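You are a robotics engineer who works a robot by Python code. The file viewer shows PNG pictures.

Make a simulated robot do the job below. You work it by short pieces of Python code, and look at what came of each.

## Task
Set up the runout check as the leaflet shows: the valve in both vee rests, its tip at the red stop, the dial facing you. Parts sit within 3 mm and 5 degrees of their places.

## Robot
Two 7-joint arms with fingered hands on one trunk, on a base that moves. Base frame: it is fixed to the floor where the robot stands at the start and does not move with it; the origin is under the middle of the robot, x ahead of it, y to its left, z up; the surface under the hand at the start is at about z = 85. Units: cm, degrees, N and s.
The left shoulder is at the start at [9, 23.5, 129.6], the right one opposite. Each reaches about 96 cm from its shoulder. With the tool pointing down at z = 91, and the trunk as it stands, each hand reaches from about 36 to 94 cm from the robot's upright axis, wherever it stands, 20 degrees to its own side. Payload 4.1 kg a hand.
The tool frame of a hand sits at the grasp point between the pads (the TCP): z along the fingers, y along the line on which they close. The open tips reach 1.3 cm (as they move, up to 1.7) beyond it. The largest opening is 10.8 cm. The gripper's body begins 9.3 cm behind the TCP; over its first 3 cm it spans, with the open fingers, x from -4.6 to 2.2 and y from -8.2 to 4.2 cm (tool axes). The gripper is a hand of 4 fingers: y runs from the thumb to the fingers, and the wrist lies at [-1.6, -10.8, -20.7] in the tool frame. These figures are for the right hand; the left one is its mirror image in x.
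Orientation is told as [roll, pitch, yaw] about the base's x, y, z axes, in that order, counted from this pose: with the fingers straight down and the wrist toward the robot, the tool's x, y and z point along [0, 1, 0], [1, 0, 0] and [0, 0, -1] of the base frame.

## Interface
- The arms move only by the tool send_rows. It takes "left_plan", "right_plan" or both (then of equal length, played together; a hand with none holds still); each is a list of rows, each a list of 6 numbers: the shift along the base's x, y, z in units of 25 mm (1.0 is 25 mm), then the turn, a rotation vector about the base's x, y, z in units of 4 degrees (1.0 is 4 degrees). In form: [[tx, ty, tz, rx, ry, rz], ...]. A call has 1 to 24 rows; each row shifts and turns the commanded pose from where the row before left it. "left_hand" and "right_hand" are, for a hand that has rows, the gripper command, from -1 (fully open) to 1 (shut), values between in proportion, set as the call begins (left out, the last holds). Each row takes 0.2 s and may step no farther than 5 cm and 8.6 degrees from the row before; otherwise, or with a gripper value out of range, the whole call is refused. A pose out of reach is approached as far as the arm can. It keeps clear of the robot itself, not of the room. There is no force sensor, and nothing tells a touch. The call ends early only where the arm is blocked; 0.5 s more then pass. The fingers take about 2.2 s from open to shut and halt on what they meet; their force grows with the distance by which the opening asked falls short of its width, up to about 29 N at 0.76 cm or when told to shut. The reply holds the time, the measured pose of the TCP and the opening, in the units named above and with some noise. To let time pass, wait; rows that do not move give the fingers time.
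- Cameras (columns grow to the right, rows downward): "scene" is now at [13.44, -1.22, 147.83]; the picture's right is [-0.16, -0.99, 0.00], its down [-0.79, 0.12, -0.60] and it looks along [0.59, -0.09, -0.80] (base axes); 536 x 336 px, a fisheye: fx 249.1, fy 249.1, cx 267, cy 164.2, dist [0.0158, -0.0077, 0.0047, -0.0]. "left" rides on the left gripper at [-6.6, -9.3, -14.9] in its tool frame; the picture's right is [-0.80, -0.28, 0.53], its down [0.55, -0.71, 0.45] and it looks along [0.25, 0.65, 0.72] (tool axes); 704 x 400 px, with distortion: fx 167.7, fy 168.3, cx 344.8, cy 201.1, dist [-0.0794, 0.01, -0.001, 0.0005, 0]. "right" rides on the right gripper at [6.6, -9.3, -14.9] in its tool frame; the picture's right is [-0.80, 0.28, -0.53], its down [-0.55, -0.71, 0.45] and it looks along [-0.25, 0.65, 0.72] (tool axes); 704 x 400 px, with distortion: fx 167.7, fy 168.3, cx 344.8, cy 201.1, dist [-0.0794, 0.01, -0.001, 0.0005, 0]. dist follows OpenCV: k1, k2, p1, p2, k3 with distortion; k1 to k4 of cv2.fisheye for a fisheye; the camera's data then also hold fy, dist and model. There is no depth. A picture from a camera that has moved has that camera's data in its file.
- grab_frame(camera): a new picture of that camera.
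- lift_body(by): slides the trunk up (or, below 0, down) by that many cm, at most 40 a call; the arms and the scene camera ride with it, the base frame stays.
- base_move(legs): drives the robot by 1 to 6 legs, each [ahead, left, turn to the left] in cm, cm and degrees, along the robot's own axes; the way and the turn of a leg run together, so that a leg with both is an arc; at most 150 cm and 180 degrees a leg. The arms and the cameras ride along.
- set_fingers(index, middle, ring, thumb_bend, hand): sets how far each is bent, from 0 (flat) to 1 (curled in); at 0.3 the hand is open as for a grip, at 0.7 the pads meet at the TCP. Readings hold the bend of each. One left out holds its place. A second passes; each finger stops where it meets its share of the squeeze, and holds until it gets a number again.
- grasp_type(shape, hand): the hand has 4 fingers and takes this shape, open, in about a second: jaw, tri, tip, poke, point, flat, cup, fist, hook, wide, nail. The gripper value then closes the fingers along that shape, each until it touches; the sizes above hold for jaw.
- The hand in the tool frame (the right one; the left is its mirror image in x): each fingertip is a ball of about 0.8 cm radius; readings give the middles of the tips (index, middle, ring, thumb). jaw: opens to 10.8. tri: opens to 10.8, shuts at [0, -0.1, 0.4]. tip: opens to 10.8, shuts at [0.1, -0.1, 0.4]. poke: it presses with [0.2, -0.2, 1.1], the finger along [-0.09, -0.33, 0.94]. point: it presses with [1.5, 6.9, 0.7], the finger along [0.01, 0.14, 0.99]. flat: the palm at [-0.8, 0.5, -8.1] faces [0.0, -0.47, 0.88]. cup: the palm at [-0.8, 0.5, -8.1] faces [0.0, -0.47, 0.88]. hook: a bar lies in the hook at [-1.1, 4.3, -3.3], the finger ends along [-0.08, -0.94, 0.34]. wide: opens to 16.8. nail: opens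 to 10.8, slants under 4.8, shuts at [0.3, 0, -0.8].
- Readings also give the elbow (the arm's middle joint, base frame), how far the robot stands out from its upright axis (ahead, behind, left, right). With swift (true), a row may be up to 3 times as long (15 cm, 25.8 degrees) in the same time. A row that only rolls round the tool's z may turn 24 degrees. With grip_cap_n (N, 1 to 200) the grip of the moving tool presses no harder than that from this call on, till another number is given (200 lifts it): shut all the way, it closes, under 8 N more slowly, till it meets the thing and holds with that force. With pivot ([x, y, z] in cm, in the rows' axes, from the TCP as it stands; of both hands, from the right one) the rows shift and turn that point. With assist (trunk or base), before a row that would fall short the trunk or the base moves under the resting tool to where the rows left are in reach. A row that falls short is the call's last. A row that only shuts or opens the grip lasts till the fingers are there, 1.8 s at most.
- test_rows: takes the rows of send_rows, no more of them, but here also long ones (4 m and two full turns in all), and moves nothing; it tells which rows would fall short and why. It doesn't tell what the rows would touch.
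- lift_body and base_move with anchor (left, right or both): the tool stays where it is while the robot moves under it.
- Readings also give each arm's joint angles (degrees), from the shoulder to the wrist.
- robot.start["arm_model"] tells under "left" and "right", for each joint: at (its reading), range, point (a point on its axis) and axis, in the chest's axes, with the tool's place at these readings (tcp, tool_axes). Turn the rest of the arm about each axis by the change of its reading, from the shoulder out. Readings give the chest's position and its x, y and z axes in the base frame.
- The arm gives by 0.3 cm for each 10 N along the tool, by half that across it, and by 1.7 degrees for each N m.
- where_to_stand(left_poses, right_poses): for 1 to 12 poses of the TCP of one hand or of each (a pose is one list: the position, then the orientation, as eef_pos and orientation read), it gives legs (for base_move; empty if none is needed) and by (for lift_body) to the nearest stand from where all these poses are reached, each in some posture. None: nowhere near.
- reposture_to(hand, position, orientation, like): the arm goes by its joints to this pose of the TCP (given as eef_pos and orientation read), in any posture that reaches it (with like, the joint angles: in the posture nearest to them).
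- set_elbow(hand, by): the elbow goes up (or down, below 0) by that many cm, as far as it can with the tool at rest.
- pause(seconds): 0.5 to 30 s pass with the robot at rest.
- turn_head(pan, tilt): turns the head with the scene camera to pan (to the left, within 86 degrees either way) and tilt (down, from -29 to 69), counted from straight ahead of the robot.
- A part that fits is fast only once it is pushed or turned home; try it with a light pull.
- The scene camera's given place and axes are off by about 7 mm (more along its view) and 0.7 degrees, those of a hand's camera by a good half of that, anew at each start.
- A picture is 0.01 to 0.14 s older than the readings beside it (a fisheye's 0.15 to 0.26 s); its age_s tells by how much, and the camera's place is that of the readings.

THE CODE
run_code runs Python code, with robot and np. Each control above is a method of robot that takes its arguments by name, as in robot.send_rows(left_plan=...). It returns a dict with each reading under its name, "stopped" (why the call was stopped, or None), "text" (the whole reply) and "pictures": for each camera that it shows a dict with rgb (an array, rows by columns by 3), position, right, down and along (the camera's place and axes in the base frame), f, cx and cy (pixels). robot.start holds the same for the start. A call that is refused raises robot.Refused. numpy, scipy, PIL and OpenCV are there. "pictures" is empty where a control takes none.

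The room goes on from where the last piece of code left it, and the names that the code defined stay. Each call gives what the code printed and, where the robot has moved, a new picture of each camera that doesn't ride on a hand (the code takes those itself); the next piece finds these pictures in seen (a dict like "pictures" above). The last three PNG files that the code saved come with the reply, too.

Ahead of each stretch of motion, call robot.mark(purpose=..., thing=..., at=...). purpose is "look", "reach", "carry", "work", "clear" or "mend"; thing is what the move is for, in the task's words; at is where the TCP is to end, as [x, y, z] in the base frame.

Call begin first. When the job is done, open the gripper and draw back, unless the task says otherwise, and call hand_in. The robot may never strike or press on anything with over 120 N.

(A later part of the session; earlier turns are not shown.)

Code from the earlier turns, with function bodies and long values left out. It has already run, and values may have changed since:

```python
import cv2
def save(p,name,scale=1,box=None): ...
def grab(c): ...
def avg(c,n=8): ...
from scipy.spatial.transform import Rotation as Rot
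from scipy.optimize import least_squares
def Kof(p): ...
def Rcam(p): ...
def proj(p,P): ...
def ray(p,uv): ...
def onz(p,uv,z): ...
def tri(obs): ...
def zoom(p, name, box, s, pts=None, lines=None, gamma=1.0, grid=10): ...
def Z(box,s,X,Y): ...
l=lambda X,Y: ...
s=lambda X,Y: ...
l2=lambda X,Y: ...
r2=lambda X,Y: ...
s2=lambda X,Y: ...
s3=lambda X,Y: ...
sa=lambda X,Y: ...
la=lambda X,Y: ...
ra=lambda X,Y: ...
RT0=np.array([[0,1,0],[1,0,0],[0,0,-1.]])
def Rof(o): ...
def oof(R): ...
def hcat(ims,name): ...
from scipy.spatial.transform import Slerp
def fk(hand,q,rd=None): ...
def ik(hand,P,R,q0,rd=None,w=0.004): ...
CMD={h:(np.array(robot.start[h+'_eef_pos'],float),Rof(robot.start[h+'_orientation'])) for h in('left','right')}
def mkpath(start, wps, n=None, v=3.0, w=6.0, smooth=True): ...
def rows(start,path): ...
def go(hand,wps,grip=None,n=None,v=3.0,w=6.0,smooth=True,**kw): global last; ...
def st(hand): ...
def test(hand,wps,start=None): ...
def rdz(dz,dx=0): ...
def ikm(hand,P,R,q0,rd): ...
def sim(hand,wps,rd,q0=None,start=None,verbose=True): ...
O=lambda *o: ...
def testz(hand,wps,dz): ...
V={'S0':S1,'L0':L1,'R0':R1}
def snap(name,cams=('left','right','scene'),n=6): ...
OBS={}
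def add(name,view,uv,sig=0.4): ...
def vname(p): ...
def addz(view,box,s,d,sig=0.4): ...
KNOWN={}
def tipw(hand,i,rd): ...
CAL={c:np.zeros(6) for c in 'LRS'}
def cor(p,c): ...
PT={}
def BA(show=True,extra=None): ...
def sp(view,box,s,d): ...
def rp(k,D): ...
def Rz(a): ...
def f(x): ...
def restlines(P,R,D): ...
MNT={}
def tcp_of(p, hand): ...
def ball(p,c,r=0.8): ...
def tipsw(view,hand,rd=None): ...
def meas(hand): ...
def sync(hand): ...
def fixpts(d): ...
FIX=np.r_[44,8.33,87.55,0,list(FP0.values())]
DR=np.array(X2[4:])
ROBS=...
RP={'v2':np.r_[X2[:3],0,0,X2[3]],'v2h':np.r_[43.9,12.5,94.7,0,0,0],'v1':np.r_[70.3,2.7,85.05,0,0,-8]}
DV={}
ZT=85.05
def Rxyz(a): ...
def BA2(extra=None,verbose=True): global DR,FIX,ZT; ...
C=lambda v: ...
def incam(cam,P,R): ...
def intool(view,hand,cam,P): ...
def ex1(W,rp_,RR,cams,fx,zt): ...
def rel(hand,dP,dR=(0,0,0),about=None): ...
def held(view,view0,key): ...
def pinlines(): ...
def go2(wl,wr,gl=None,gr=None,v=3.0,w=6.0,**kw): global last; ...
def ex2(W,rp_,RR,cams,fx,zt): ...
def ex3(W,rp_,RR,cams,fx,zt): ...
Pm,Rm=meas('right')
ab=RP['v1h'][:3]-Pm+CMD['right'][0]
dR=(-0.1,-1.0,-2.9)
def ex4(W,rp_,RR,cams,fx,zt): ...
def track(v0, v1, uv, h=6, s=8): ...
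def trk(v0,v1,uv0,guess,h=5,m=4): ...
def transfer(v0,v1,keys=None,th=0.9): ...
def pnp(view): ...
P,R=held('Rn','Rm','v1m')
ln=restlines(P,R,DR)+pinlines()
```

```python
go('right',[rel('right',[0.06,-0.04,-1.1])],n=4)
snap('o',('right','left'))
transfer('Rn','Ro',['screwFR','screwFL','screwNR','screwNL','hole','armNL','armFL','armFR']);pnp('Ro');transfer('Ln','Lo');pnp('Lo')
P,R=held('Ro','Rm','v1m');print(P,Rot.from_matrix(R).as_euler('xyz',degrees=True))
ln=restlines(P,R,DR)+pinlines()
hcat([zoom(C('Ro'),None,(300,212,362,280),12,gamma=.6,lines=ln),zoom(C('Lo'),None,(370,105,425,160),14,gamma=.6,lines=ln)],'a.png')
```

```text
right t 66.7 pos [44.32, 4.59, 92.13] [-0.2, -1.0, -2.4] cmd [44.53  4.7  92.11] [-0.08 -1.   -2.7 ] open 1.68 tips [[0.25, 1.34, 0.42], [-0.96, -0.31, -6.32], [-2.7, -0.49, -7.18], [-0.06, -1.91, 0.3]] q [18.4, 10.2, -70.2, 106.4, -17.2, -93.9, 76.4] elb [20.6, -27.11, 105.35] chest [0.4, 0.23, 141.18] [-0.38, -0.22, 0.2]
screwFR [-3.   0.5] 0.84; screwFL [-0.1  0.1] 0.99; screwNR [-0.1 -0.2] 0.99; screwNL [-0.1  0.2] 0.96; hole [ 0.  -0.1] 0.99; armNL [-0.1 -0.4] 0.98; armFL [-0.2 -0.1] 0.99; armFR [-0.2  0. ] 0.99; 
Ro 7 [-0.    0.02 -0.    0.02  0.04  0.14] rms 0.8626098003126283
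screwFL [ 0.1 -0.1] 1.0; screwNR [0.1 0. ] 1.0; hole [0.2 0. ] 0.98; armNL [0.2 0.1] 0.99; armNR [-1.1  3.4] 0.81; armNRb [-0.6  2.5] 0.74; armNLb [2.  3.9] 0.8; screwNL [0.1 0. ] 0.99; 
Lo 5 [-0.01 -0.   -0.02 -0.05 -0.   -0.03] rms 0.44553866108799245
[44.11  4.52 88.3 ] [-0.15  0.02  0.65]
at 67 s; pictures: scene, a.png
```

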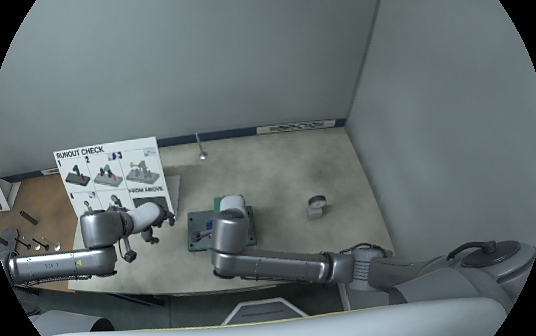

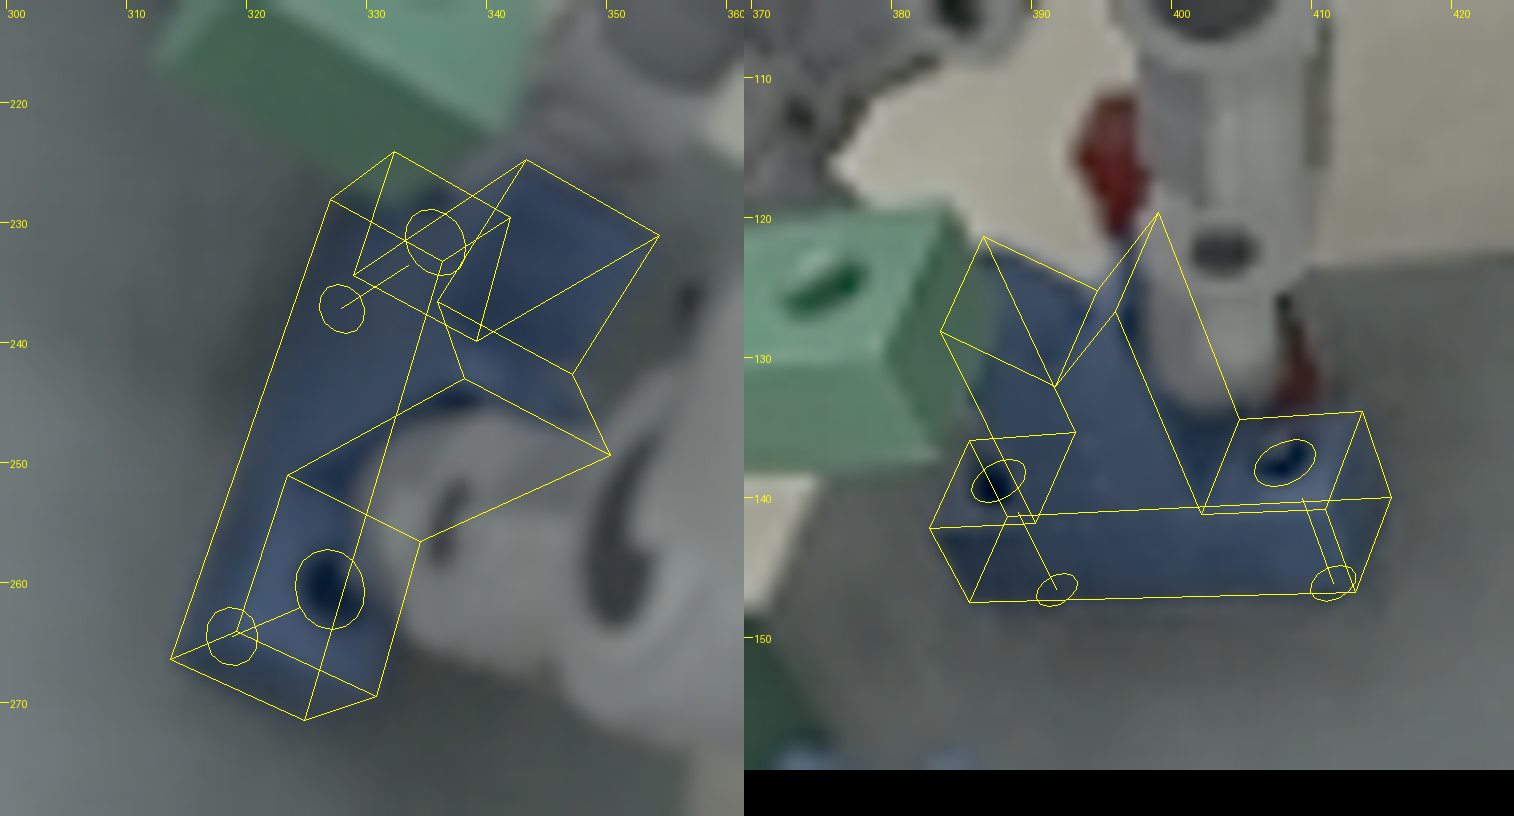

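```python
go('right',[rel('right',[0,0,-1.05])],n=4)
snap('p',('right','left'))
transfer('Ro','Rp',['screwFL','screwNR','screwNL','hole','armNL','armFL','armFR']);pnp('Rp');transfer('Lo','Lp');pnp('Lp')
P,R=held('Rp','Rm','v1m');print(P,Rot.from_matrix(R).as_euler('xyz',degrees=True))
ln=restlines((PT['pinNRb']+PT['pinFRb'])/2,Rz(FIX[3]),DR)
hcat([zoom(C('Rp'),None,(300,212,362,280),12,gamma=.6,lines=ln),zoom(C('Lp'),None,(370,105,425,160),14,gamma=.6,lines=ln)],'a.png')
zoom(V['Lp'],'b.png',(325,40,450,200),8,gamma=.6)
```

```text
right t 67.8 pos [44.23, 4.59, 91.49] [-0.1, -1.1, -2.4] cmd [44.53  4.7  91.06] [-0.08 -1.   -2.7 ] open 1.66 tips [[-0.02, 1.39, 0.45], [-0.96, -0.31, -6.32], [-2.7, -0.49, -7.18], [-0.04, -1.95, 0.3]] q [18.0, 10.3, -70.5, 105.2, -17.6, -92.4, 76.9] elb [20.01, -27.01, 105.4] chest [0.22, 0.18, 141.26] [-0.38, -0.22, 0.2]
screwFL [-0.2  1. ] 0.99; screwNR [-0.4  0.8] 0.99; screwNL [0.  1.1] 0.98; hole [-1.   0.9] 0.99; armNL [-0.9  1.1] 0.97; armFL [-0.6  1.2] 0.99; armFR [-0.6  1. ] 0.99; 
Rp 7 [ 0.07 -0.03 -0.06  0.2   0.    0.1 ] rms 0.8433109864305497
screwFL [-0.2 -0.2] 0.99; screwNR [-0.1 -0.1] 0.99; hole [-0.2 -0.3] 0.97; armNL [-0.2 -0.2] 0.99; screwNL [-0.2 -0.2] 0.99; 
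Lp 5 [ 0.01  0.01 -0.01 -0.07  0.04 -0.03] rms 0.4339610596154559
[44.04  4.56 87.55] [-0.04 -0.19  0.77]
at 68 s; pictures: scene, a.png, b.png
```

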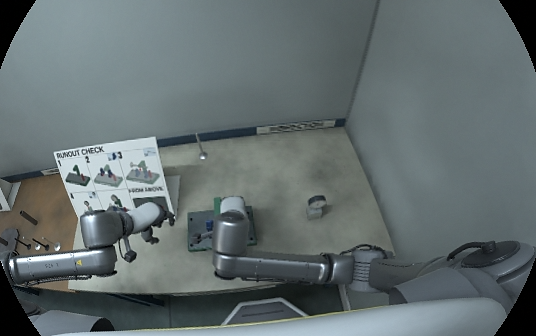

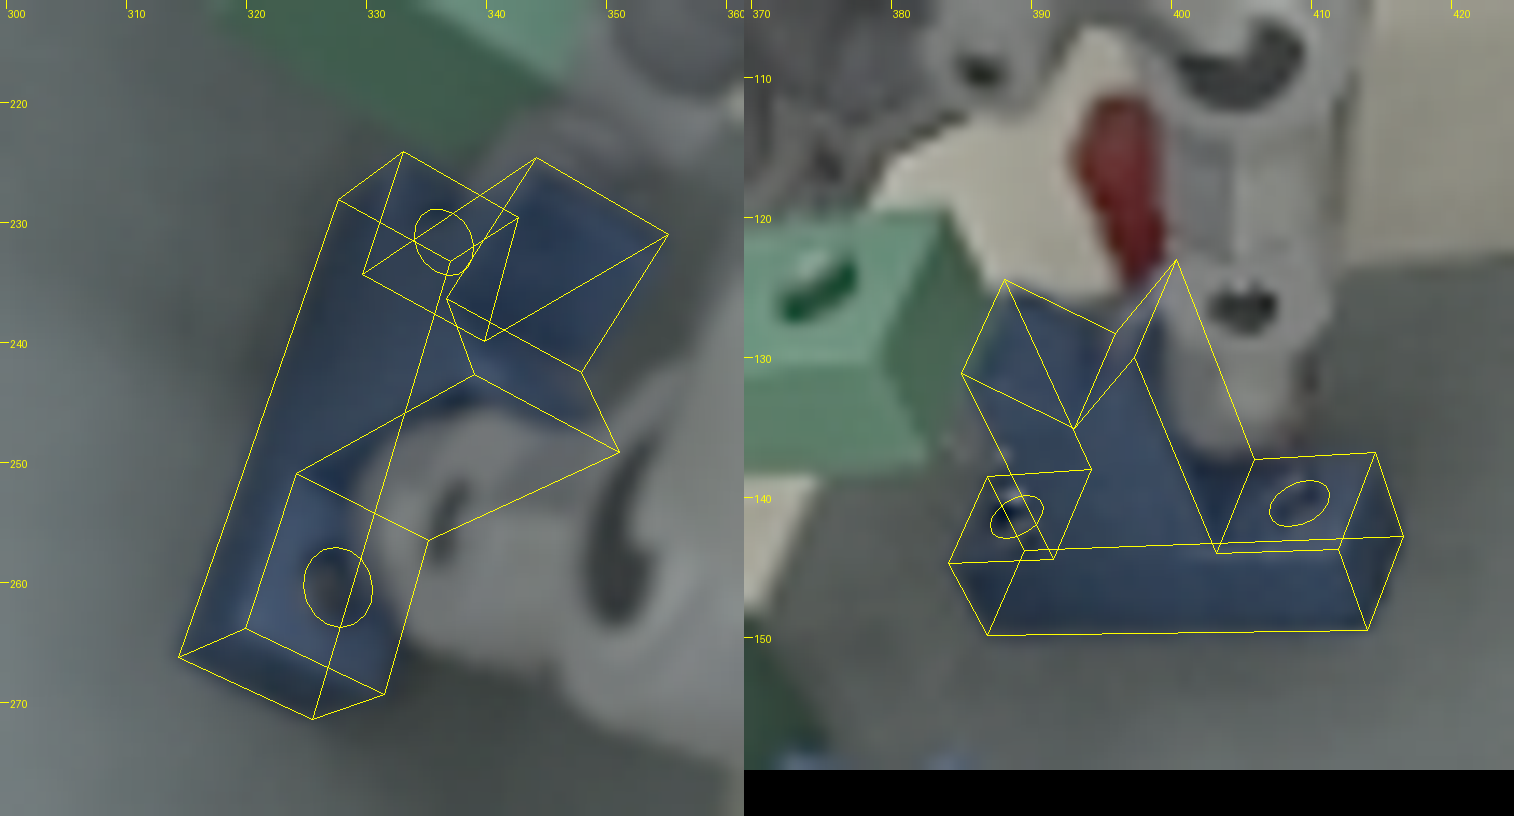

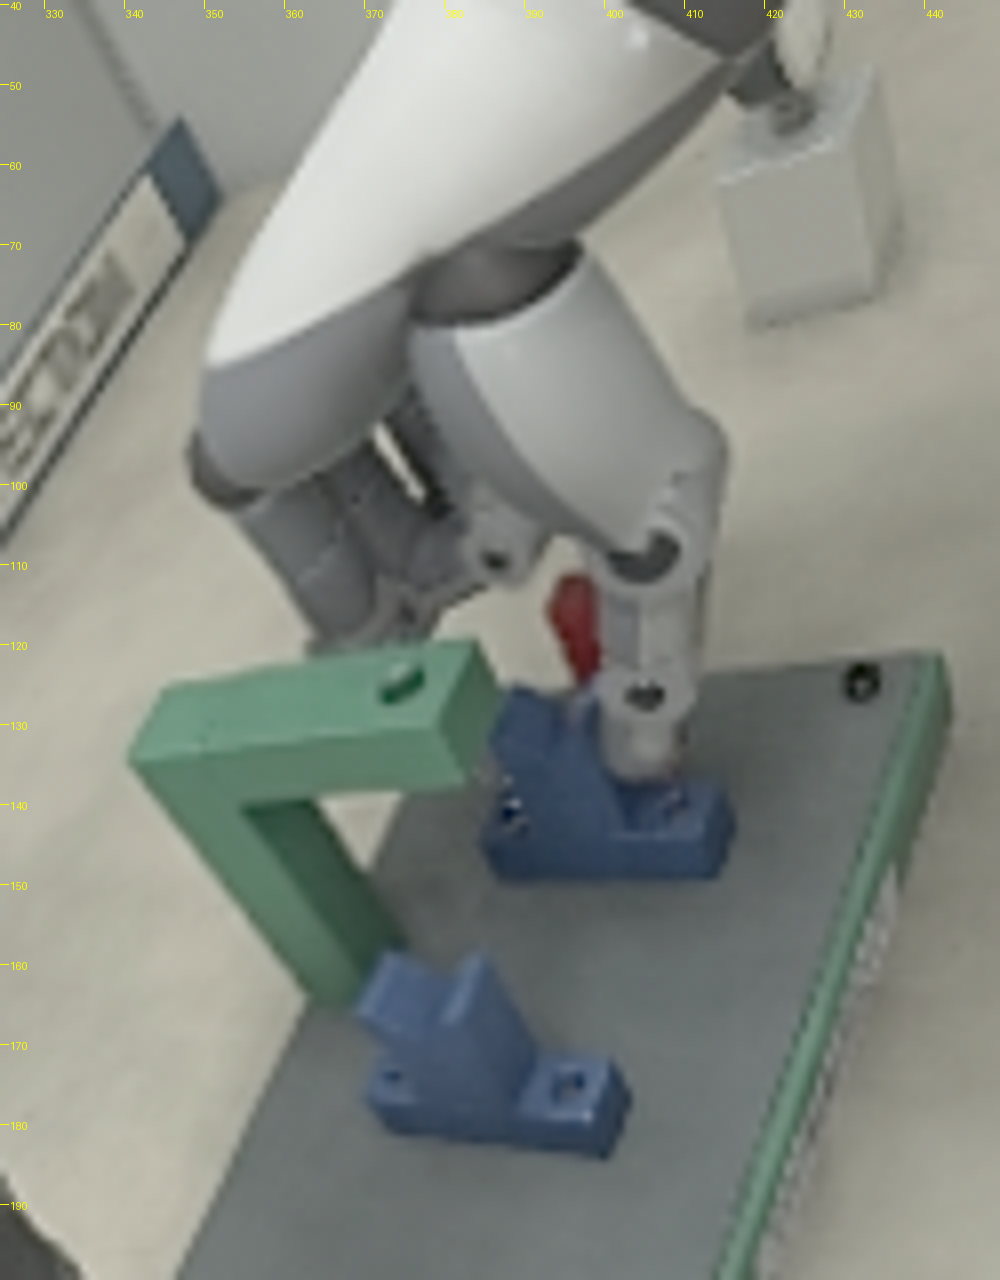

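```python
def truetool(view,hand):
    # tool pose consistent with the fitted camera pose
    Rm,tm=MNT[hand];c=CAL[view[0]];Rmt=Rm@Rot.from_rotvec(np.radians(c[3:])).as_matrix();tmt=tm+Rm@c[:3]
    p=C(view);R=Rcam(p)@Rmt.T;return p['position']-R@tmt,R
def camin(view,rview):
    P,R=truetool(rview,'right');p=dict(C(view));p['position']=R.T@(p['position']-P)
    for k in('right','down','along'):p[k]=R.T@p[k]
    return p
cl,cm,cp,cr=camin('Ll','Rl'),camin('Lm','Rm'),camin('Lp','Rp'),camin('Rl','Rl')
zl=lambda *a:(cl,Z((330,50),9,*a));zm=lambda *a:(cm,Z((360,95),16,*a));zp=lambda *a:(cp,Z((325,40),8,*a));zr=lambda *a:(cr,Z((285,212),16,*a))
for k,o in dict(thIP=[zl(567,300),zm(678,322),zp(645,694),zr(838,700)],thMCP=[zp(645,553),zr(1062,740)],idxPIP=[zl(160,328),zm(35,285)],midDIP=[zl(355,140),zm(360,42),zp(495,560)],midPIP=[zl(252,265),zm(180,180),zp(408,610)]).items(): print(k,*tri(o))
def onx(p,uv,x): v=ray(p,uv);return p['position']+v*(x-p['position'][0])/v[0]
for x in(1.0,1.3):print('idx',onx(*zl(160,328),x),onx(*zl(283,443),x))
# valve size
p=C('Ri');vh=PT['vhead'];vt=PT['vtip'];print(vh,vt,ZT)
def ang(p,a,b): return np.arccos(ray(p,a)@ray(p,b))
zz=lambda *a:Z((235,105),11,*a)
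print('head d',ang(p,zz(75,858),zz(362,872))*np.linalg.norm(vh-p['position']))
print('stem d',ang(p,zz(297,440),zz(380,470))*np.linalg.norm(vh+[0,0,7.5]-p['position']))
def valvelines(P,a,L=12.85,rs=0.4,rh=1.8):
    a=np.array(a,float)/np.linalg.norm(a);u=np.cross(a,[1,0,0.]);u/=np.linalg.norm(u);w=np.cross(a,u);th=np.linspace(0,2*np.pi,25)
    cir=lambda h,r:P+a*h+r*(np.outer(np.cos(th),u)+np.outer(np.sin(th),w))
    return [cir(0,rh),cir(0.25,rh),cir(1.5,rs),cir(6,rs),cir(L,rs),np.array([P,P+a*L])]
vb=np.r_[(vh[:2]+vt[:2])/2,ZT]
hcat([zoom(C('Ri'),None,(235,105,290,200),10,gamma=.7,lines=valvelines(vb,[0,0,1])),zoom(C('Lh'),None,(270,85,335,160),12,gamma=.7,lines=valvelines(vb,[0,0,1]))],'a.png')
zoom(V['Lp'],'b.png',(365,150,410,190),24,gamma=.5)
```

```text
thIP [ 1.03 -3.13 -1.95] [array([-0.1,  0. ]), array([-0. , -0.1]), array([0.2, 0.1]), array([ 0.1, -0.2])]
thMCP [ 1.54 -4.38 -5.55] [array([ 0.6, -0.1]), array([ 0.1, -1.1])]
idxPIP [ 1.78  2.94 -3.8 ] [array([-0.1,  0.1]), array([ 0.1, -0. ])]
midDIP [-0.06 -0.33 -4.53] [array([-0.2,  0.1]), array([ 0.1, -0. ]), array([ 0.1, -0. ])]
midPIP [-0.42  2.55 -3.21] [array([0. , 0.1]), array([ 0.2, -0.5]), array([-0.2,  0.4])]
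idx [ 1.    3.61 -3.44] [ 1.    2.55 -0.95]
idx [ 1.3   3.34 -3.58] [ 1.3   2.3  -1.12]
[76.93 15.06 85.2 ] [76.94 15.07 97.95] 85.1287969251804
head d 3.68131764297997
stem d 0.8872325385145547
at 68 s; pictures: a.png, b.png
```

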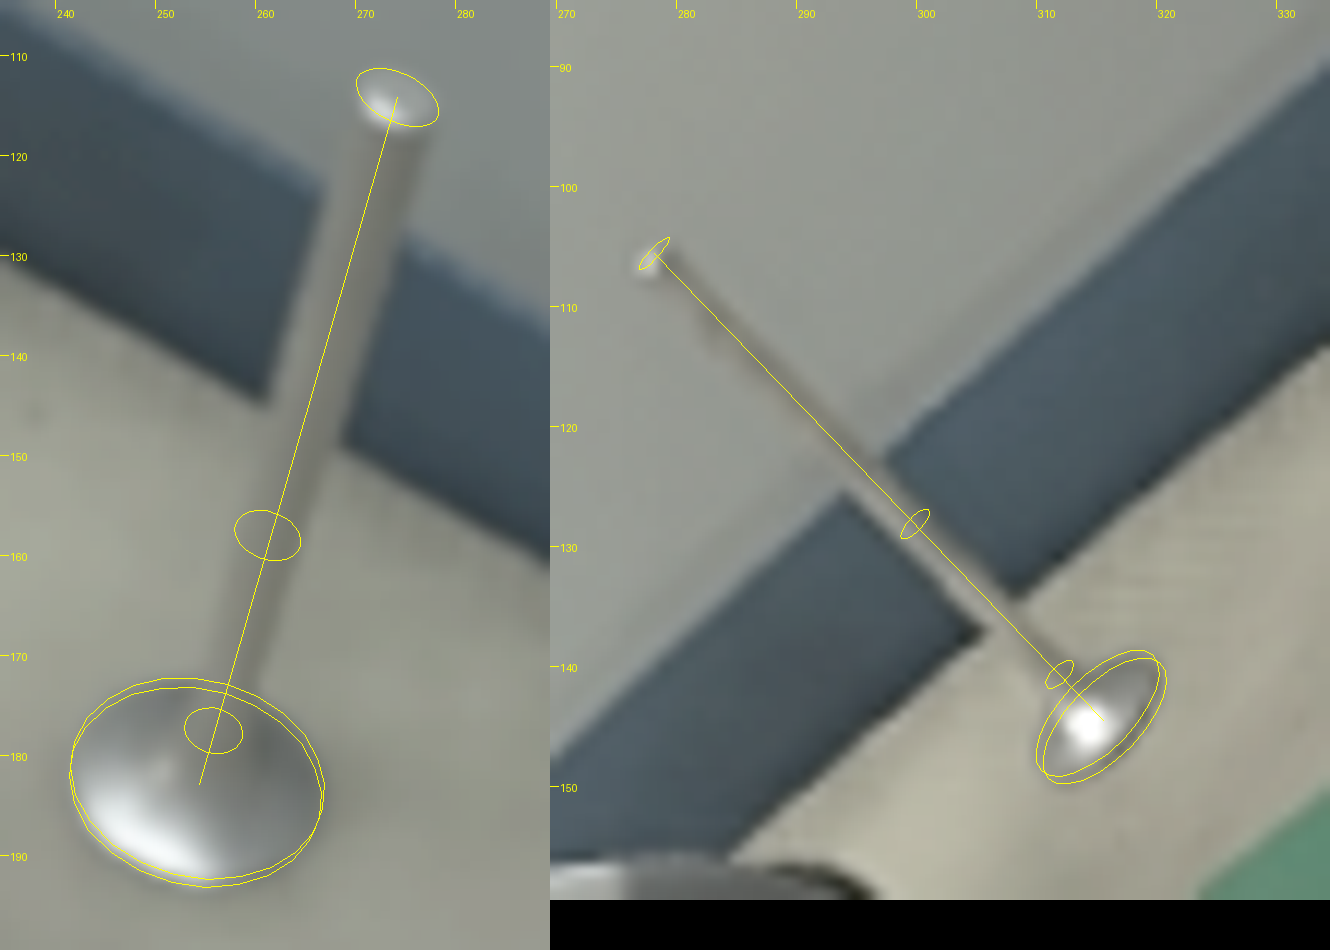

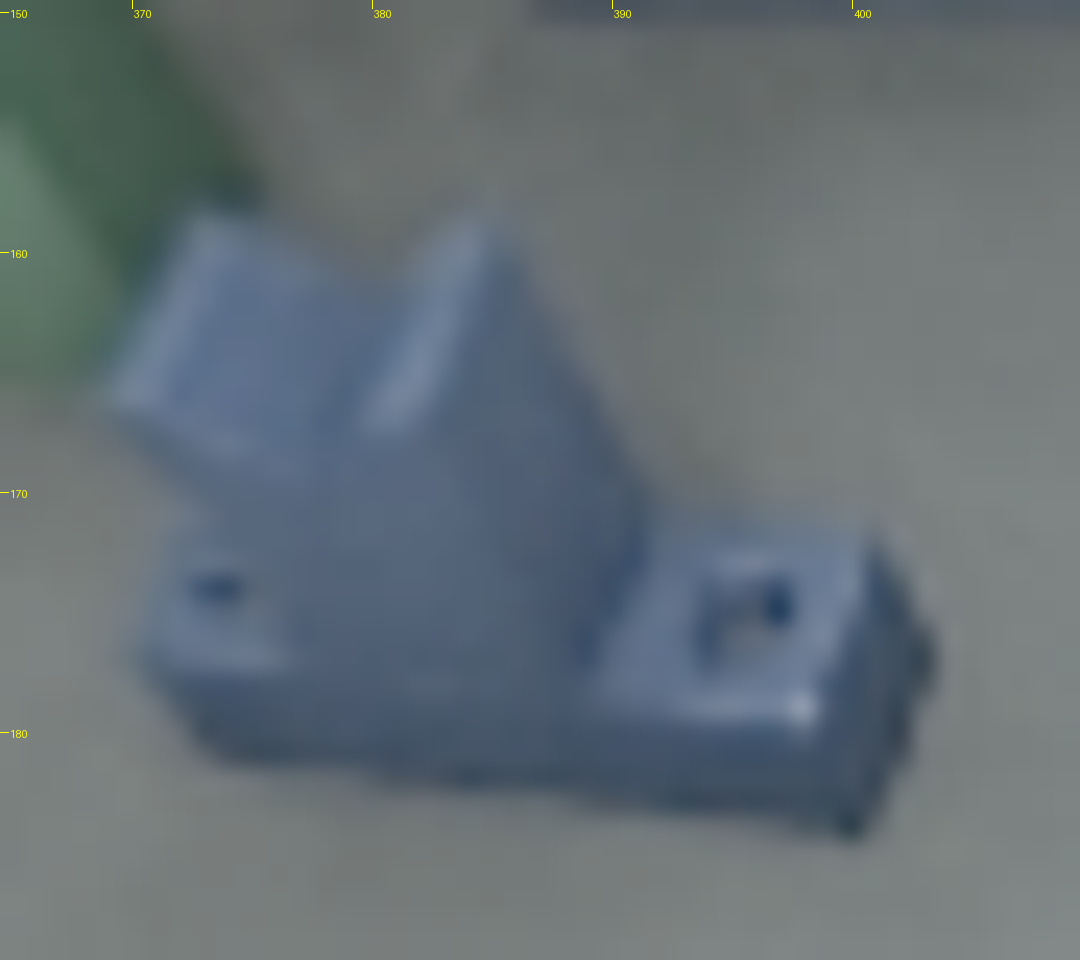

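```python
def seg(a,b,ra,rb,n=7): 
    t=np.linspace(0,1,n)[:,None];return np.c_[np.array(a)*(1-t)+np.array(b)*t,ra*(1-t)+rb*t]
def handspheres(op=0.0,spare=True):
    # relative to the pinch centre; op = extra opening per side
    it=(0.05,0.97+op,0.03);idp=(0.35,2.1+op*.85,-1.5);ipp=(0.75,2.9+op*.55,-4.2);imc=(1.2,1.8,-9)
    tt=(-0.05,-0.95-op,-0.05);tip=(-0.15,-2.3-op*.8,-2.3);tmc=(-0.2,-3.7-op*.45,-5.9);tb=(-0.2,-3.5,-11)
    S=[seg(it,idp,.72,.88),seg(idp,ipp,.88,1.0),seg(ipp,imc,1.0,1.2),seg(tt,tip,.8,1.2),seg(tip,tmc,1.1,1.3),seg(tmc,tb,1.75,2.4),seg((0,0.5,-11),(-2.5,0.5,-11),2.5,2.5),seg((-1.3,0,-12),(-1.6,-10.8,-21),3.3,4.8),np.array([[6.6,-9,-15.5,2.2]])]
    if spare:
        S+=[seg((-1.2,2.85,-3.6),(-1.0,-0.05,-4.9),.95,.88),seg((-1.2,2.85,-3.6),(-1.1,1.8,-9),.95,1.1),seg((-1.0,-0.05,-4.9),(-1.05,0,-6.7),.88,.72),seg((-3.1,2.6,-4.2),(-2.9,-0.3,-5.6),.95,.88),seg((-3.1,2.6,-4.2),(-3.4,1.6,-9),.95,1.1)]
    return np.vstack(S)
BOX={'arm':((-1.08,-1.07,7.41),(6.6,1.07,8.91)),'post':((4.6,-1.07,0),(6.6,1.07,8.91)),'stop':((-.77,-7.27,0),(.77,-6.15,5.28)),'plate':((-7,-10,-2.5),(7,12,0)),'table':((-19.5,-50,-9),(40,60,-2.45))}
for nm,y in(('R',-3.7),('L',3.7)):
    BOX['tw'+nm]=((-1.16,y-.78,0),(1.16,y+.78,4.88));BOX['ft'+nm]=((-2.75,y-.78,0),(2.75,y+.78,1.55))
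def clr(S,P,R,det=False):
    X=S[:,:3]@R.T+P;out={}
    for k,(a,b) in BOX.items():
        d=np.maximum(np.array(a)-X,X-np.array(b));out[k]=(np.linalg.norm(np.maximum(d,0),axis=1)+np.minimum(d.max(1),0)-S[:,3]).min()
    if det: return {k:round(float(v),2) for k,v in out.items() if v<1.3}
    return min(out.values())
def Rpl(g,b): return Rot.from_euler('y',-b,degrees=True).as_matrix()@Rot.from_euler('x',g,degrees=True).as_matrix()@RT0
ZS=4.45
PATH=[(-4,1.15),(-3,1.15),(-2,1.15),(-1.15,1.15),(-0.7,1.05),(-0.3,0.7),(0,0.35),(0,0)]
res=[]
for spare in(True,False):
  S=handspheres(0,spare);So=handspheres(0.7,spare)
  for g in range(25,70,5):
    for b in range(-10,61,10):
        for s_ in np.arange(-2.0,0.6,0.2):
            R=Rpl(g,b);c=min([clr(S,np.array([x,s_,ZS+z]),R) for x,z in PATH]+[clr(So,np.array([0,s_,ZS]),R)])
            res.append((spare,g,b,s_,c))
res=np.array(res)
for spare in(1,0):
    print('spare',spare)
    for b in range(-10,61,10):
        print(b,end=': ')
        for g in range(25,70,5):
            m=res[(res[:,0]==spare)&(res[:,1]==g)&(res[:,2]==b)];i=m[:,4].argmax();print('g%d s%.1f c%.2f'%(g,m[i,3],m[i,4]),end=' | ')
        print()
```

```text
spare 1
-10: g25 s-1.6 c0.10 | g30 s-1.4 c0.10 | g35 s-1.4 c0.10 | g40 s-1.2 c0.11 | g45 s-1.6 c-0.32 | g50 s0.2 c-0.50 | g55 s0.4 c-0.58 | g60 s0.2 c-0.95 | g65 s-2.0 c-1.10 | 
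0: g25 s-1.6 c0.02 | g30 s-1.4 c-0.03 | g35 s-1.4 c0.01 | g40 s-1.2 c0.05 | g45 s-1.4 c-0.28 | g50 s-1.8 c-0.48 | g55 s0.4 c-0.70 | g60 s0.4 c-0.63 | g65 s0.4 c-1.06 | 
10: g25 s-1.6 c-0.03 | g30 s-1.6 c-0.08 | g35 s-1.4 c-0.01 | g40 s-1.2 c-0.07 | g45 s-1.4 c-0.21 | g50 s-2.0 c-0.54 | g55 s-1.8 c-0.51 | g60 s-2.0 c-0.75 | g65 s0.4 c-0.73 | 
20: g25 s-1.6 c-0.07 | g30 s-1.6 c-0.05 | g35 s-1.4 c-0.06 | g40 s-1.4 c-0.05 | g45 s-1.2 c-0.09 | g50 s-1.8 c-0.49 | g55 s-2.0 c-0.57 | g60 s-2.0 c-0.61 | g65 s-2.0 c-0.74 | 
30: g25 s-1.6 c-0.10 | g30 s-1.6 c-0.02 | g35 s-1.6 c-0.10 | g40 s-1.4 c-0.04 | g45 s-1.4 c-0.14 | g50 s-1.8 c-0.40 | g55 s-2.0 c-0.60 | g60 s-1.8 c-0.51 | g65 s-2.0 c-0.73 | 
40: g25 s-1.6 c-0.10 | g30 s-1.6 c-0.04 | g35 s-1.6 c-0.13 | g40 s-1.4 c-0.09 | g45 s-1.4 c-0.25 | g50 s-1.8 c-0.46 | g55 s-1.8 c-0.60 | g60 s-1.8 c-0.59 | g65 s-2.0 c-0.85 | 
50: g25 s-1.6 c-0.12 | g30 s-1.6 c-0.10 | g35 s-1.4 c-0.19 | g40 s-1.4 c-0.13 | g45 s-1.4 c-0.29 | g50 s-1.6 c-0.55 | g55 s-1.8 c-0.65 | g60 s-1.8 c-0.73 | g65 s-2.0 c-1.40 | 
60: g25 s-1.6 c-0.13 | g30 s-1.6 c-0.19 | g35 s-1.4 c-0.20 | g40 s-1.4 c-0.22 | g45 s-1.4 c-0.39 | g50 s-2.0 c-1.12 | g55 s-2.0 c-1.89 | g60 s-2.0 c-2.70 | g65 s-2.0 c-3.54 | 
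spare 0
-10: g25 s-1.6 c0.10 | g30 s-1.4 c0.10 | g35 s-1.4 c0.10 | g40 s-1.2 c0.15 | g45 s-1.0 c0.19 | g50 s-0.8 c0.20 | g55 s-0.6 c0.20 | g60 s-0.4 c0.19 | g65 s-0.0 c0.24 | 
0: g25 s-1.6 c0.02 | g30 s-1.4 c-0.03 | g35 s-1.4 c0.01 | g40 s-1.2 c0.05 | g45 s-1.0 c0.02 | g50 s-1.0 c-0.00 | g55 s-0.8 c0.04 | g60 s-0.6 c0.03 | g65 s-0.4 c0.06 | 
10: g25 s-1.6 c-0.03 | g30 s-1.6 c-0.08 | g35 s-1.4 c-0.01 | g40 s-1.2 c-0.07 | g45 s-1.2 c-0.04 | g50 s-1.0 c-0.02 | g55 s-0.8 c-0.07 | g60 s-0.8 c-0.03 | g65 s-0.6 c-0.00 | 
20: g25 s-1.6 c-0.07 | g30 s-1.6 c-0.05 | g35 s-1.4 c-0.06 | g40 s-1.4 c-0.05 | g45 s-1.2 c-0.06 | g50 s-1.2 c-0.07 | g55 s-1.0 c-0.05 | g60 s-1.0 c-0.11 | g65 s-0.8 c-0.06 | 
30: g25 s-1.6 c-0.10 | g30 s-1.6 c-0.02 | g35 s-1.6 c-0.10 | g40 s-1.4 c-0.04 | g45 s-1.4 c-0.12 | g50 s-1.2 c-0.06 | g55 s-1.2 c-0.14 | g60 s-1.0 c-0.13 | g65 s-0.8 c-0.18 | 
40: g25 s-1.6 c-0.10 | g30 s-1.6 c-0.04 | g35 s-1.6 c-0.13 | g40 s-1.4 c-0.09 | g45 s-1.4 c-0.16 | g50 s-1.2 c-0.14 | g55 s-1.2 c-0.21 | g60 s-1.0 c-0.20 | g65 s-0.8 c-0.27 | 
50: g25 s-1.6 c-0.12 | g30 s-1.6 c-0.10 | g35 s-1.4 c-0.19 | g40 s-1.4 c-0.13 | g45 s-1.4 c-0.23 | g50 s-1.2 c-0.21 | g55 s-1.0 c-0.31 | g60 s-1.0 c-0.31 | g65 s-2.0 c-1.40 | 
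60: g25 s-1.6 c-0.13 | g30 s-1.6 c-0.19 | g35 s-1.4 c-0.20 | g40 s-1.4 c-0.22 | g45 s-1.4 c-0.39 | g50 s-2.0 c-1.12 | g55 s-2.0 c-1.89 | g60 s-2.0 c-2.70 | g65 s-2.0 c-3.54 |
at 68 s; pictures: none, as the robot has not moved
```

```python
def disc(c,hw,r,n=10,rr=0.25):
    th=np.linspace(0,2*np.pi,n,endpoint=False)
    return np.vstack([np.c_[np.full(n,c[0]+s*(hw-rr)),c[1]+(r-rr)*np.cos(th),c[2]+(r-rr)*np.sin(th),np.full(n,rr)] for s in(-1,0,1)])
def handspheres(op=0.0,spare=True):
    it=(0.05,0.97+op,0.03);idp=(0.35,2.1+op*.75,-1.5+op*.05);ipp=(0.75,2.9+op*.5,-4.2);imc=(1.1,1.8,-9)
    tt=(-0.05,-0.95-op,-0.05);tip=(-0.15,-2.25-op*.8,-2.3);tmc=(-0.2,-3.7-op*.45,-5.9);tb=(-0.2,-3.5,-11)
    S=[seg(it,idp,.7,.7),disc(idp,.85,.78,14),seg(idp,ipp,.75,.78),disc(ipp,.95,.85,14),seg(ipp,imc,.9,1.1),seg(tt,tip,.8,.8),disc(tip,1.15,.95,14),seg(tip,tmc,.9,1.0),disc(tmc,1.65,1.35,18),seg((-.2,-3.7,-7),tb,1.7,2.3),seg((0,0.5,-11),(-2.5,0.5,-11),2.5,2.5),seg((-1.3,0,-12),(-1.6,-10.8,-21),3.3,4.8),np.array([[6.6,-9,-15.5,2.2]])]
    if spare:
        for dx,dy,dz in((0,0,0),(-1.85,-.25,-.7)):
            o=np.array([dx,dy,dz]);pp=o+(-1.25,2.85,-3.6);dp=o+(-1.0,-0.05,-4.9)
            S+=[seg(pp,dp,.78,.75),disc(pp,.95,.85),disc(dp,.85,.78),seg(pp,o+(-1.2,1.8,-9),.9,1.0),seg(dp,o+(-1.05,0,-6.7),.7,.7)]
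    return np.vstack(S)
def drawS(p,S,P,R,box,s,gamma=.6):
    return zoom(p,None,box,s,gamma=gamma,lines=[ball(p,R@x[:3]+P,x[3]) for x in S if x[3]<2],grid=0)
P,R=truetool('Rl','right');S=handspheres(0.7)
hcat([zoom(C('Ll'),None,(335,45,410,115),10,gamma=.6),drawS(C('Ll'),S,P+R@[0.1,-0.27,0.4],R,(335,45,410,115),10)],'a.png')
S=handspheres(0);So=handspheres(0.7);ys=np.arange(-3.5,0.5,0.05)
for b in(-15,-10,0,15,30,45):
    for g in(20,25,30,35,40,45):
        R=Rpl(g,b)
        ce=np.array([min(clr(S,np.array([x,y,ZS+z]),R) for x,z in PATH[:4]) for y in ys]);cf=np.array([min(clr(S,np.array([0,y,ZS]),R),clr(So,np.array([0,y,ZS]),R)) for y in ys])
        i=np.minimum(ce,cf).argmax()
        print('b%d g%d both %.2f at %.2f | entry %.2f at %.2f | seat %.2f at %.2f'%(b,g,min(ce[i],cf[i]),ys[i],ce.max(),ys[ce.argmax()],cf.max(),ys[cf.argmax()]))
```

```text
b-15 g20 both 0.20 at -1.70 | entry 0.42 at -1.95 | seat 0.24 at -1.70
b-15 g25 both 0.27 at -1.60 | entry 0.48 at -1.85 | seat 0.37 at -1.50
b-15 g30 both 0.30 at -1.50 | entry 0.57 at -1.80 | seat 0.48 at -1.25
b-15 g35 both 0.19 at -1.50 | entry 0.21 at -2.15 | seat 0.54 at -1.15
b-15 g40 both -0.06 at -0.50 | entry 0.04 at -2.40 | seat 0.31 at -0.60
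b-15 g45 both -0.14 at -0.15 | entry -0.13 at -2.65 | seat 0.03 at 0.10
b-10 g20 both 0.17 at -1.75 | entry 0.40 at -2.00 | seat 0.22 at -1.70
b-10 g25 both 0.19 at -1.65 | entry 0.46 at -1.95 | seat 0.34 at -1.45
b-10 g30 both 0.24 at -1.50 | entry 0.53 at -1.85 | seat 0.48 at -1.25
b-10 g35 both 0.28 at -1.40 | entry 0.45 at -1.95 | seat 0.55 at -1.05
b-10 g40 both -0.01 at -1.60 | entry 0.17 at -2.30 | seat 0.32 at -0.50
b-10 g45 both -0.14 at -0.40 | entry -0.02 at -2.60 | seat 0.06 at 0.15
b0 g20 both 0.06 at -1.75 | entry 0.39 at -2.10 | seat 0.19 at -1.65
b0 g25 both 0.11 at -1.65 | entry 0.45 at -2.05 | seat 0.31 at -1.45
b0 g30 both 0.13 at -1.55 | entry 0.51 at -2.00 | seat 0.38 at -1.25
b0 g35 both 0.15 at -1.45 | entry 0.56 at -1.95 | seat 0.45 at -1.10
b0 g40 both 0.15 at -1.35 | entry 0.49 at -2.00 | seat 0.35 at -1.10
b0 g45 both -0.08 at -1.55 | entry 0.24 at -2.35 | seat 0.06 at -0.05
b15 g20 both -0.02 at -1.85 | entry 0.38 at -2.30 | seat 0.14 at -1.70
b15 g25 both -0.01 at -1.80 | entry 0.43 at -2.20 | seat 0.19 at -1.55
b15 g30 both 0.02 at -1.70 | entry 0.45 at -2.15 | seat 0.22 at -1.45
b15 g35 both 0.04 at -1.60 | entry 0.51 at -2.05 | seat 0.26 at -1.30
b15 g40 both 0.04 at -1.50 | entry 0.53 at -1.95 | seat 0.29 at -1.15
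b15 g45 both 0.01 at -1.45 | entry 0.60 at -1.90 | seat 0.01 at -1.45
b30 g20 both -0.02 at -1.90 | entry 0.29 at -2.20 | seat 0.04 at -1.80
b30 g25 both 0.00 at -1.80 | entry 0.33 at -2.10 | seat 0.06 at -1.70
b30 g30 both 0.03 at -1.70 | entry 0.38 at -2.05 | seat 0.08 at -1.60
b30 g35 both 0.06 at -1.60 | entry 0.42 at -1.95 | seat 0.12 at -1.50
b30 g40 both 0.07 at -1.50 | entry 0.48 at -1.90 | seat 0.13 at -1.40
b30 g45 both -0.00 at -1.45 | entry 0.51 at -1.85 | seat -0.00 at -1.45
b45 g20 both -0.03 at -1.85 | entry 0.22 at -2.10 | seat -0.01 at -1.85
b45 g25 both -0.02 at -1.75 | entry 0.25 at -2.05 | seat 0.00 at -1.75
b45 g30 both -0.00 at -1.65 | entry 0.30 at -1.95 | seat 0.00 at -1.65
b45 g35 both 0.03 at -1.60 | entry 0.36 at -1.90 | seat 0.03 at -1.60
b45 g40 both 0.02 at -1.45 | entry 0.40 at -1.85 | seat 0.02 at -1.45
b45 g45 both -0.10 at -1.50 | entry 0.41 at -1.80 | seat -0.10 at -1.50
at 68 s; pictures: a.png
```

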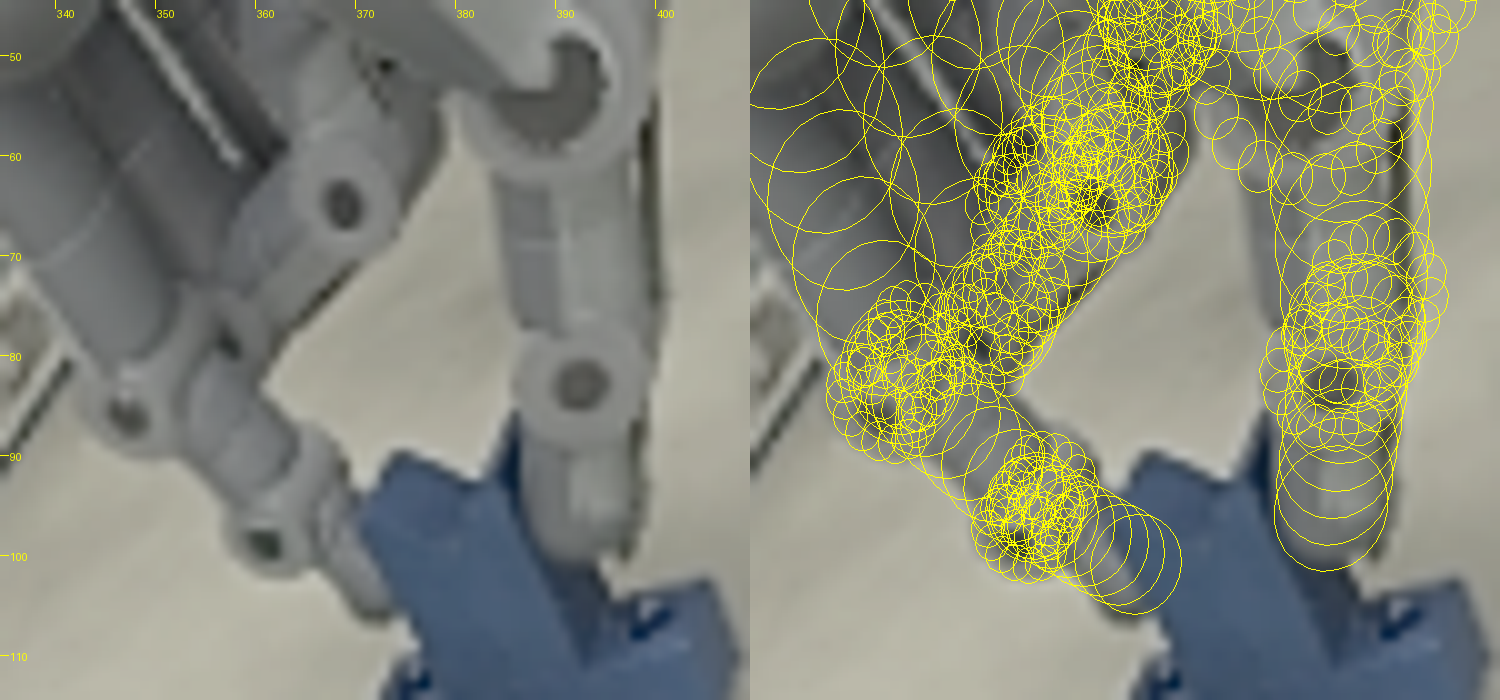

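```python
G=34
def Rpk(psi,g=G): return Rz(psi)@Rot.from_euler('x',-(90-g),degrees=True).as_matrix()@RT0
PC=np.array([0.08,-0.2,0.38])
FO=FIX[:3].copy();RF=Rz(FIX[3])
def place_pose(x,y,lift,b=-7,g=G):
    R=RF@Rpl(g,b);return (FO+RF@np.array([x,y,ZS+lift])-R@PC,R)
vp=np.r_[vb[:2],ZT+8.7]
def pick_pose(psi,back=0,up=0):
    R=Rpk(psi);return (vp-R@PC-R[:,2]*back+[0,0,up],R)
rd=rdz(0)
for psi in(60,75,90,105,120):
    print('psi',psi)
    sim('right',[([44.3,3.5,100],O(0,0,0)),pick_pose(psi,6),pick_pose(psi),pick_pose(psi,4,8),place_pose(-6,-1.8,1.2),place_pose(0,-1.5,0)],rd)
    r=test('right',[([44.3,3.5,100],O(0,0,0)),pick_pose(psi,6),pick_pose(psi),pick_pose(psi,4,8),place_pose(-6,-4,10),place_pose(-6,-1.8,1.2),place_pose(0,-1.5,0)])
```

```text
psi 60
   [ 44.3   3.5 100. ] [0. 0. 0.] q [  8.  -3. -55. 115. -26. -99.  48.] err 0.0 margin 16 j6 elb [ 14. -19. 103.]
   [72.5  17.86 97.46] [-56.  -0.  60.] q [  65.   -4. -101.   51.   -1.  -54.   44.] err 0.0 margin 19 j2 elb [ 40. -12. 123.]
   [76.8  15.37 94.11] [-56.  -0.  60.] q [  66.   -8. -112.   33.    2.  -40.   52.] err 0.0 margin 15 j2 elb [ 39. -10. 123.]
   [ 73.93  17.03 104.34] [-56.  -0.  60.] q [  75.    2. -103.   63.    8.  -58.   44.] err 0.0 margin 25 j2 elb [ 44. -14. 129.]
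   [38.3   6.07 93.47] [34.  7.  0.] q [ 18.  29. -77. 120.  -9. -64. 105.] err 0.0 margin 24 j4 elb [ 20. -39. 108.]
   [44.3   6.42 92.27] [34.  7.  0.] q [ 23.  28. -74. 113.  -2. -59. 104.] err 0.0 margin 31 j4 elb [ 24. -38. 109.]
every row is in reach
right fingertips at the last pose, as now bent (base frame): [[45.5, 6.6, 91.9], [44.5, 2.0, 97.2], [44.2, 0.2, 96.8], [42.1, 6.4, 92.3]]
psi 75
   [ 44.3   3.5 100. ] [0. 0. 0.] q [  8.  -3. -55. 115. -26. -99.  48.] err 0.0 margin 16 j6 elb [ 14. -19. 103.]
   [71.92 16.61 97.46] [-56.   0.  75.] q [ 50.   3. -77.  60. -18. -40.  18.] err 0.0 margin 26 j2 elb [ 37. -19. 117.]
   [76.73 15.33 94.11] [-56.   0.  75.] q [ 57.  -0. -88.  40. -22. -26.  39.] err 0.0 margin 23 j2 elb [ 39. -16. 119.]
   [ 73.52  16.19 104.34] [-56.   0.  75.] q [ 65.  10. -89.  70.  -5. -46.  27.] err 0.0 margin 33 j2 elb [ 43. -21. 125.]
   [38.3   6.07 93.47] [34.  7.  0.] q [  3.  19. -62. 120.  -7. -65.  82.] err 0.0 margin 24 j4 elb [ 11. -34. 104.]
   [44.3   6.42 92.27] [34.  7.  0.] q [  9.  18. -59. 112.  -1. -61.  81.] err 0.0 margin 32 j4 elb [ 15. -33. 105.]
every row is in reach
right fingertips at the last pose, as now bent (base frame): [[45.5, 6.6, 91.9], [44.4, 2.0, 97.2], [44.2, 0.1, 96.8], [42.1, 6.4, 92.3]]
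psi 90
   [ 44.3   3.5 100. ] [0. 0. 0.] q [  8.  -3. -55. 115. -26. -99.  48.] err 0.0 margin 16 j6 elb [ 14. -19. 103.]
   [71.69 15.26 97.46] [-56.   0.  90.] q [ 50.  11. -78.  66. -13. -25.  10.] err 0.0 margin 34 j2 elb [ 38. -24. 117.]
   [76.67 15.26 94.11] [-56.   0.  90.] q [ 50.   2. -70.  43. -18.  -9.   7.] err 0.0 margin 25 j2 elb [ 37. -18. 116.]
   [ 73.35  15.26 104.34] [-56.   0.  90.] q [ 58.  15. -80.  74.  -2. -30.   7.] err 0.0 margin 38 j2 elb [ 42. -25. 122.]
   [38.3   6.07 93.47] [34.  7.  0.] q [ -7.  10. -52. 120.  -7. -66.  65.] err 0.0 margin 24 j4 elb [  4. -28. 103.]
   [44.3   6.42 92.27] [34.  7.  0.] q [  1.   8. -48. 112.  -1. -64.  64.] err 0.0 margin 31 j2 elb [ 10. -27. 103.]
every row is in reach
right fingertips at the last pose, as now bent (base frame): [[45.5, 6.6, 91.9], [44.4, 2.0, 97.2], [44.2, 0.1, 96.8], [42.1, 6.4, 92.3]]
psi 105
   [ 44.3   3.5 100. ] [0. 0. 0.] q [  8.  -3. -55. 115. -26. -99.  48.] err 0.0 margin 16 j6 elb [ 14. -19. 103.]
   [71.82 13.9  97.46] [-56.   0. 105.] q [ 54.  17. -83.  66.  -6.  -6.   3.] err 0.0 margin 40 j2 elb [ 40. -27. 120.]
   [76.62 15.19 94.11] [-56.   0. 105.] q [ 55.   6. -81.  41.  -1.   7.  -3.] err 0.0 margin 29 j2 elb [ 40. -20. 119.]
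   [ 73.42  14.33 104.34] [-56.   0. 105.] q [ 63.  21. -87.  73.   1. -10.   6.] err 0.0 margin 44 j2 elb [ 44. -28. 126.]
   [38.3   6.07 93.47] [34.  7.  0.] q [ -4.  13. -55. 120.  -7. -65.  70.] err 0.0 margin 24 j4 elb [  6. -30. 103.]
   [44.3   6.42 92.27] [34.  7.  0.] q [  3.  12. -52. 112.  -1. -63.  70.] err 0.0 margin 32 j4 elb [ 12. -29. 103.]
every row is in reach
right fingertips at the last pose, as now bent (base frame): [[45.5, 6.6, 91.9], [44.4, 2.0, 97.2], [44.2, 0.2, 96.8], [42.1, 6.4, 92.3]]
psi 120
   [ 44.3   3.5 100. ] [0. 0. 0.] q [  8.  -3. -55. 115. -26. -99.  48.] err 0.0 margin 16 j6 elb [ 14. -19. 103.]
   [72.3  12.62 97.46] [-56.   0. 120.] q [ 59.  19. -90.  58.  -1.  16.  -0.] err 0.0 margin 42 j2 elb [ 42. -28. 123.]
   [76.6  15.1  94.11] [-56.   0. 120.] q [  63.    3. -104.   27.   20.   32.   -8.] err 0.0 margin 25 j4 elb [ 41. -17. 122.]
   [ 73.73  13.44 104.34] [-56.   0. 120.] q [ 69.  23. -96.  67.  12.  11.  -3.] err 0.0 margin 46 j2 elb [ 45. -29. 129.]
   [38.3   6.07 93.47] [34.  7.  0.] q [ -7.  10. -53. 120.  -7. -66.  65.] err 0.0 margin 24 j4 elb [  5. -28. 103.]
   [44.3   6.42 92.27] [34.  7.  0.] q [  1.   9. -49. 112.  -1. -63.  65.] err 0.0 margin 32 j2 elb [ 10. -27. 103.]
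every row is in reach
right fingertips at the last pose, as now bent (base frame): [[45.5, 6.6, 91.9], [44.5, 2.0, 97.2], [44.2, 0.2, 96.8], [42.1, 6.4, 92.3]]
at 68 s; pictures: scene
```

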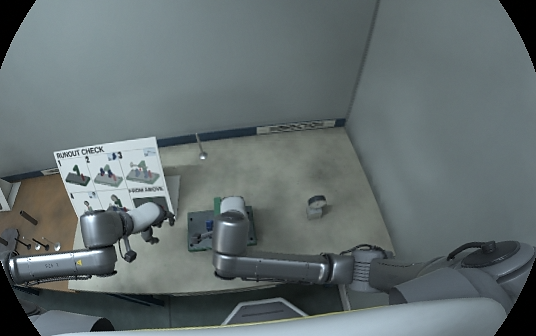

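```python
def slerp(Ra,Rb,t): return Slerp([0,1],Rot.from_matrix([Ra,Rb]))([t]).as_matrix()[0]
def chk(path,S,extra=None):
    worst=(9,None,None)
    for i,(P,R) in enumerate(path):
        d=clr(S,RF.T@(P+R@PC-FO),RF.T@R,det=True)
        X=S[:,:3]@R.T+P+R@PC
        if extra:
            for k,fn in extra.items(): d[k]=round(float((fn(X)-S[:,3]).min()),2)
        if d and min(d.values())<worst[0]: worst=(min(d.values()),i,d,np.round(P,1))
        if d and min(d.values())<1.3: print(i,np.round(P,1),{k:v for k,v in d.items() if v<1.3})
    return worst
def dvalve(X): z=np.clip(X[:,2],ZT,ZT+12.85);return np.linalg.norm(X-np.c_[np.tile(vb[:2],(len(X),1)),z],axis=1)-0.43
EX={'valve':dvalve,'wall':lambda X:84.4-X[:,0],'leaflet':lambda X:24-X[:,1]}
PSI=80
pre=pick_pose(PSI,4,2.5)
Rn=CMD['right'][1]
wps=[(np.array([44.5,4.4,95.5]),Rn),(np.array([46,4,100.5]),slerp(Rn,pre[1],.05)),(np.array([58,8.5,105.5]),slerp(Rn,pre[1],.55)),(np.array([69.5,14.5,103]),slerp(Rn,pre[1],.95)),pre]
print(chk(mkpath(CMD['right'],wps,v=2.6,w=6),handspheres(1.8),EX))
r=test('right',wps)
```

```text
0 [44.5  4.6 92.2] {'arm': 0.88, 'post': 0.94, 'twR': 0.55}
1 [44.5  4.5 93.6] {'arm': 1.05, 'post': 1.13, 'twR': 0.74}
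(0.55, 0, {'arm': 0.88, 'post': 0.94, 'twR': 0.55, 'valve': 28.97, 'wall': 35.42, 'leaflet': 10.03}, array([44.5,  4.6, 92.2]))
every row is in reach
right fingertips at the last pose, as now bent (base frame): [[73.8, 17.1, 98.7], [68.5, 16.4, 103.3], [68.9, 16.1, 105.2], [73.2, 13.8, 98.9]]
at 68 s; pictures: scene
```

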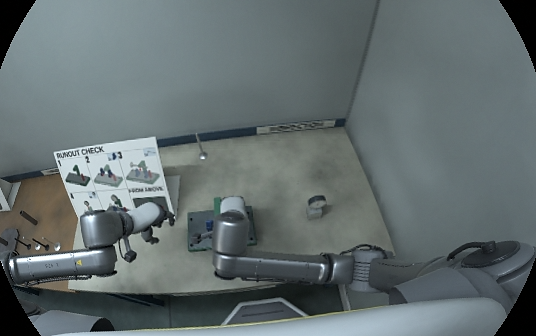

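```python
robot.mark(purpose='clear',thing='right vee rest',at=[44.5,4.4,95.5])
last=robot.send_rows(right_plan=[[0,0,0.14,0,0,0],[0]*6,[0]*6,[0]*6],right_hand=0.15);CMD['right']=rel('right',[0,0,.35]);st('right')
if last['right_opening']>3.5:
    robot.mark(purpose='reach',thing='valve',at=[float(x) for x in pick_pose(PSI)[0]])
    go('right',wps,v=2.6,w=6)
    snap('q')
    save(V['Rq'],'a.png',2);save(V['Lq'],'b.png',2);zoom(V['Sq'],'c.png',(170,115,270,255),8,gamma=.7)
```

```text
right t 69.1 pos [44.25, 4.63, 91.51] [-0.2, -1.0, -2.6] cmd [44.53  4.7  91.41] [-0.08 -1.   -2.7 ] open 4.24 tips [[0.0, 3.02, 0.38], [-0.85, -0.43, -5.65], [-2.67, -0.78, -6.26], [-0.29, -3.26, 0.34]] q [18.0, 10.2, -70.4, 105.3, -17.6, -92.7, 76.8] elb [20.01, -27.01, 105.4] chest [0.5, 0.27, 141.34] [-0.38, -0.22, 0.2]
right t 75.2 pos [73.3, 15.82, 98.86] [-55.8, 0.1, 80.1] cmd [73.44 15.88 98.84] [-56.   0.  80.] open 4.6 tips [[0.02, 3.09, 0.36], [-0.95, -0.43, -5.14], [-2.7, -0.78, -6.01], [-0.28, -3.12, 0.25]] q [58.6, 9.5, -88.2, 63.7, -13.8, -35.2, 27.9] elb [41.07, -21.86, 121.23] chest [0.45, 0.32, 141.17] [-0.38, -0.22, 0.2]
at 75 s; pictures: scene, a.png, b.png, c.png
```

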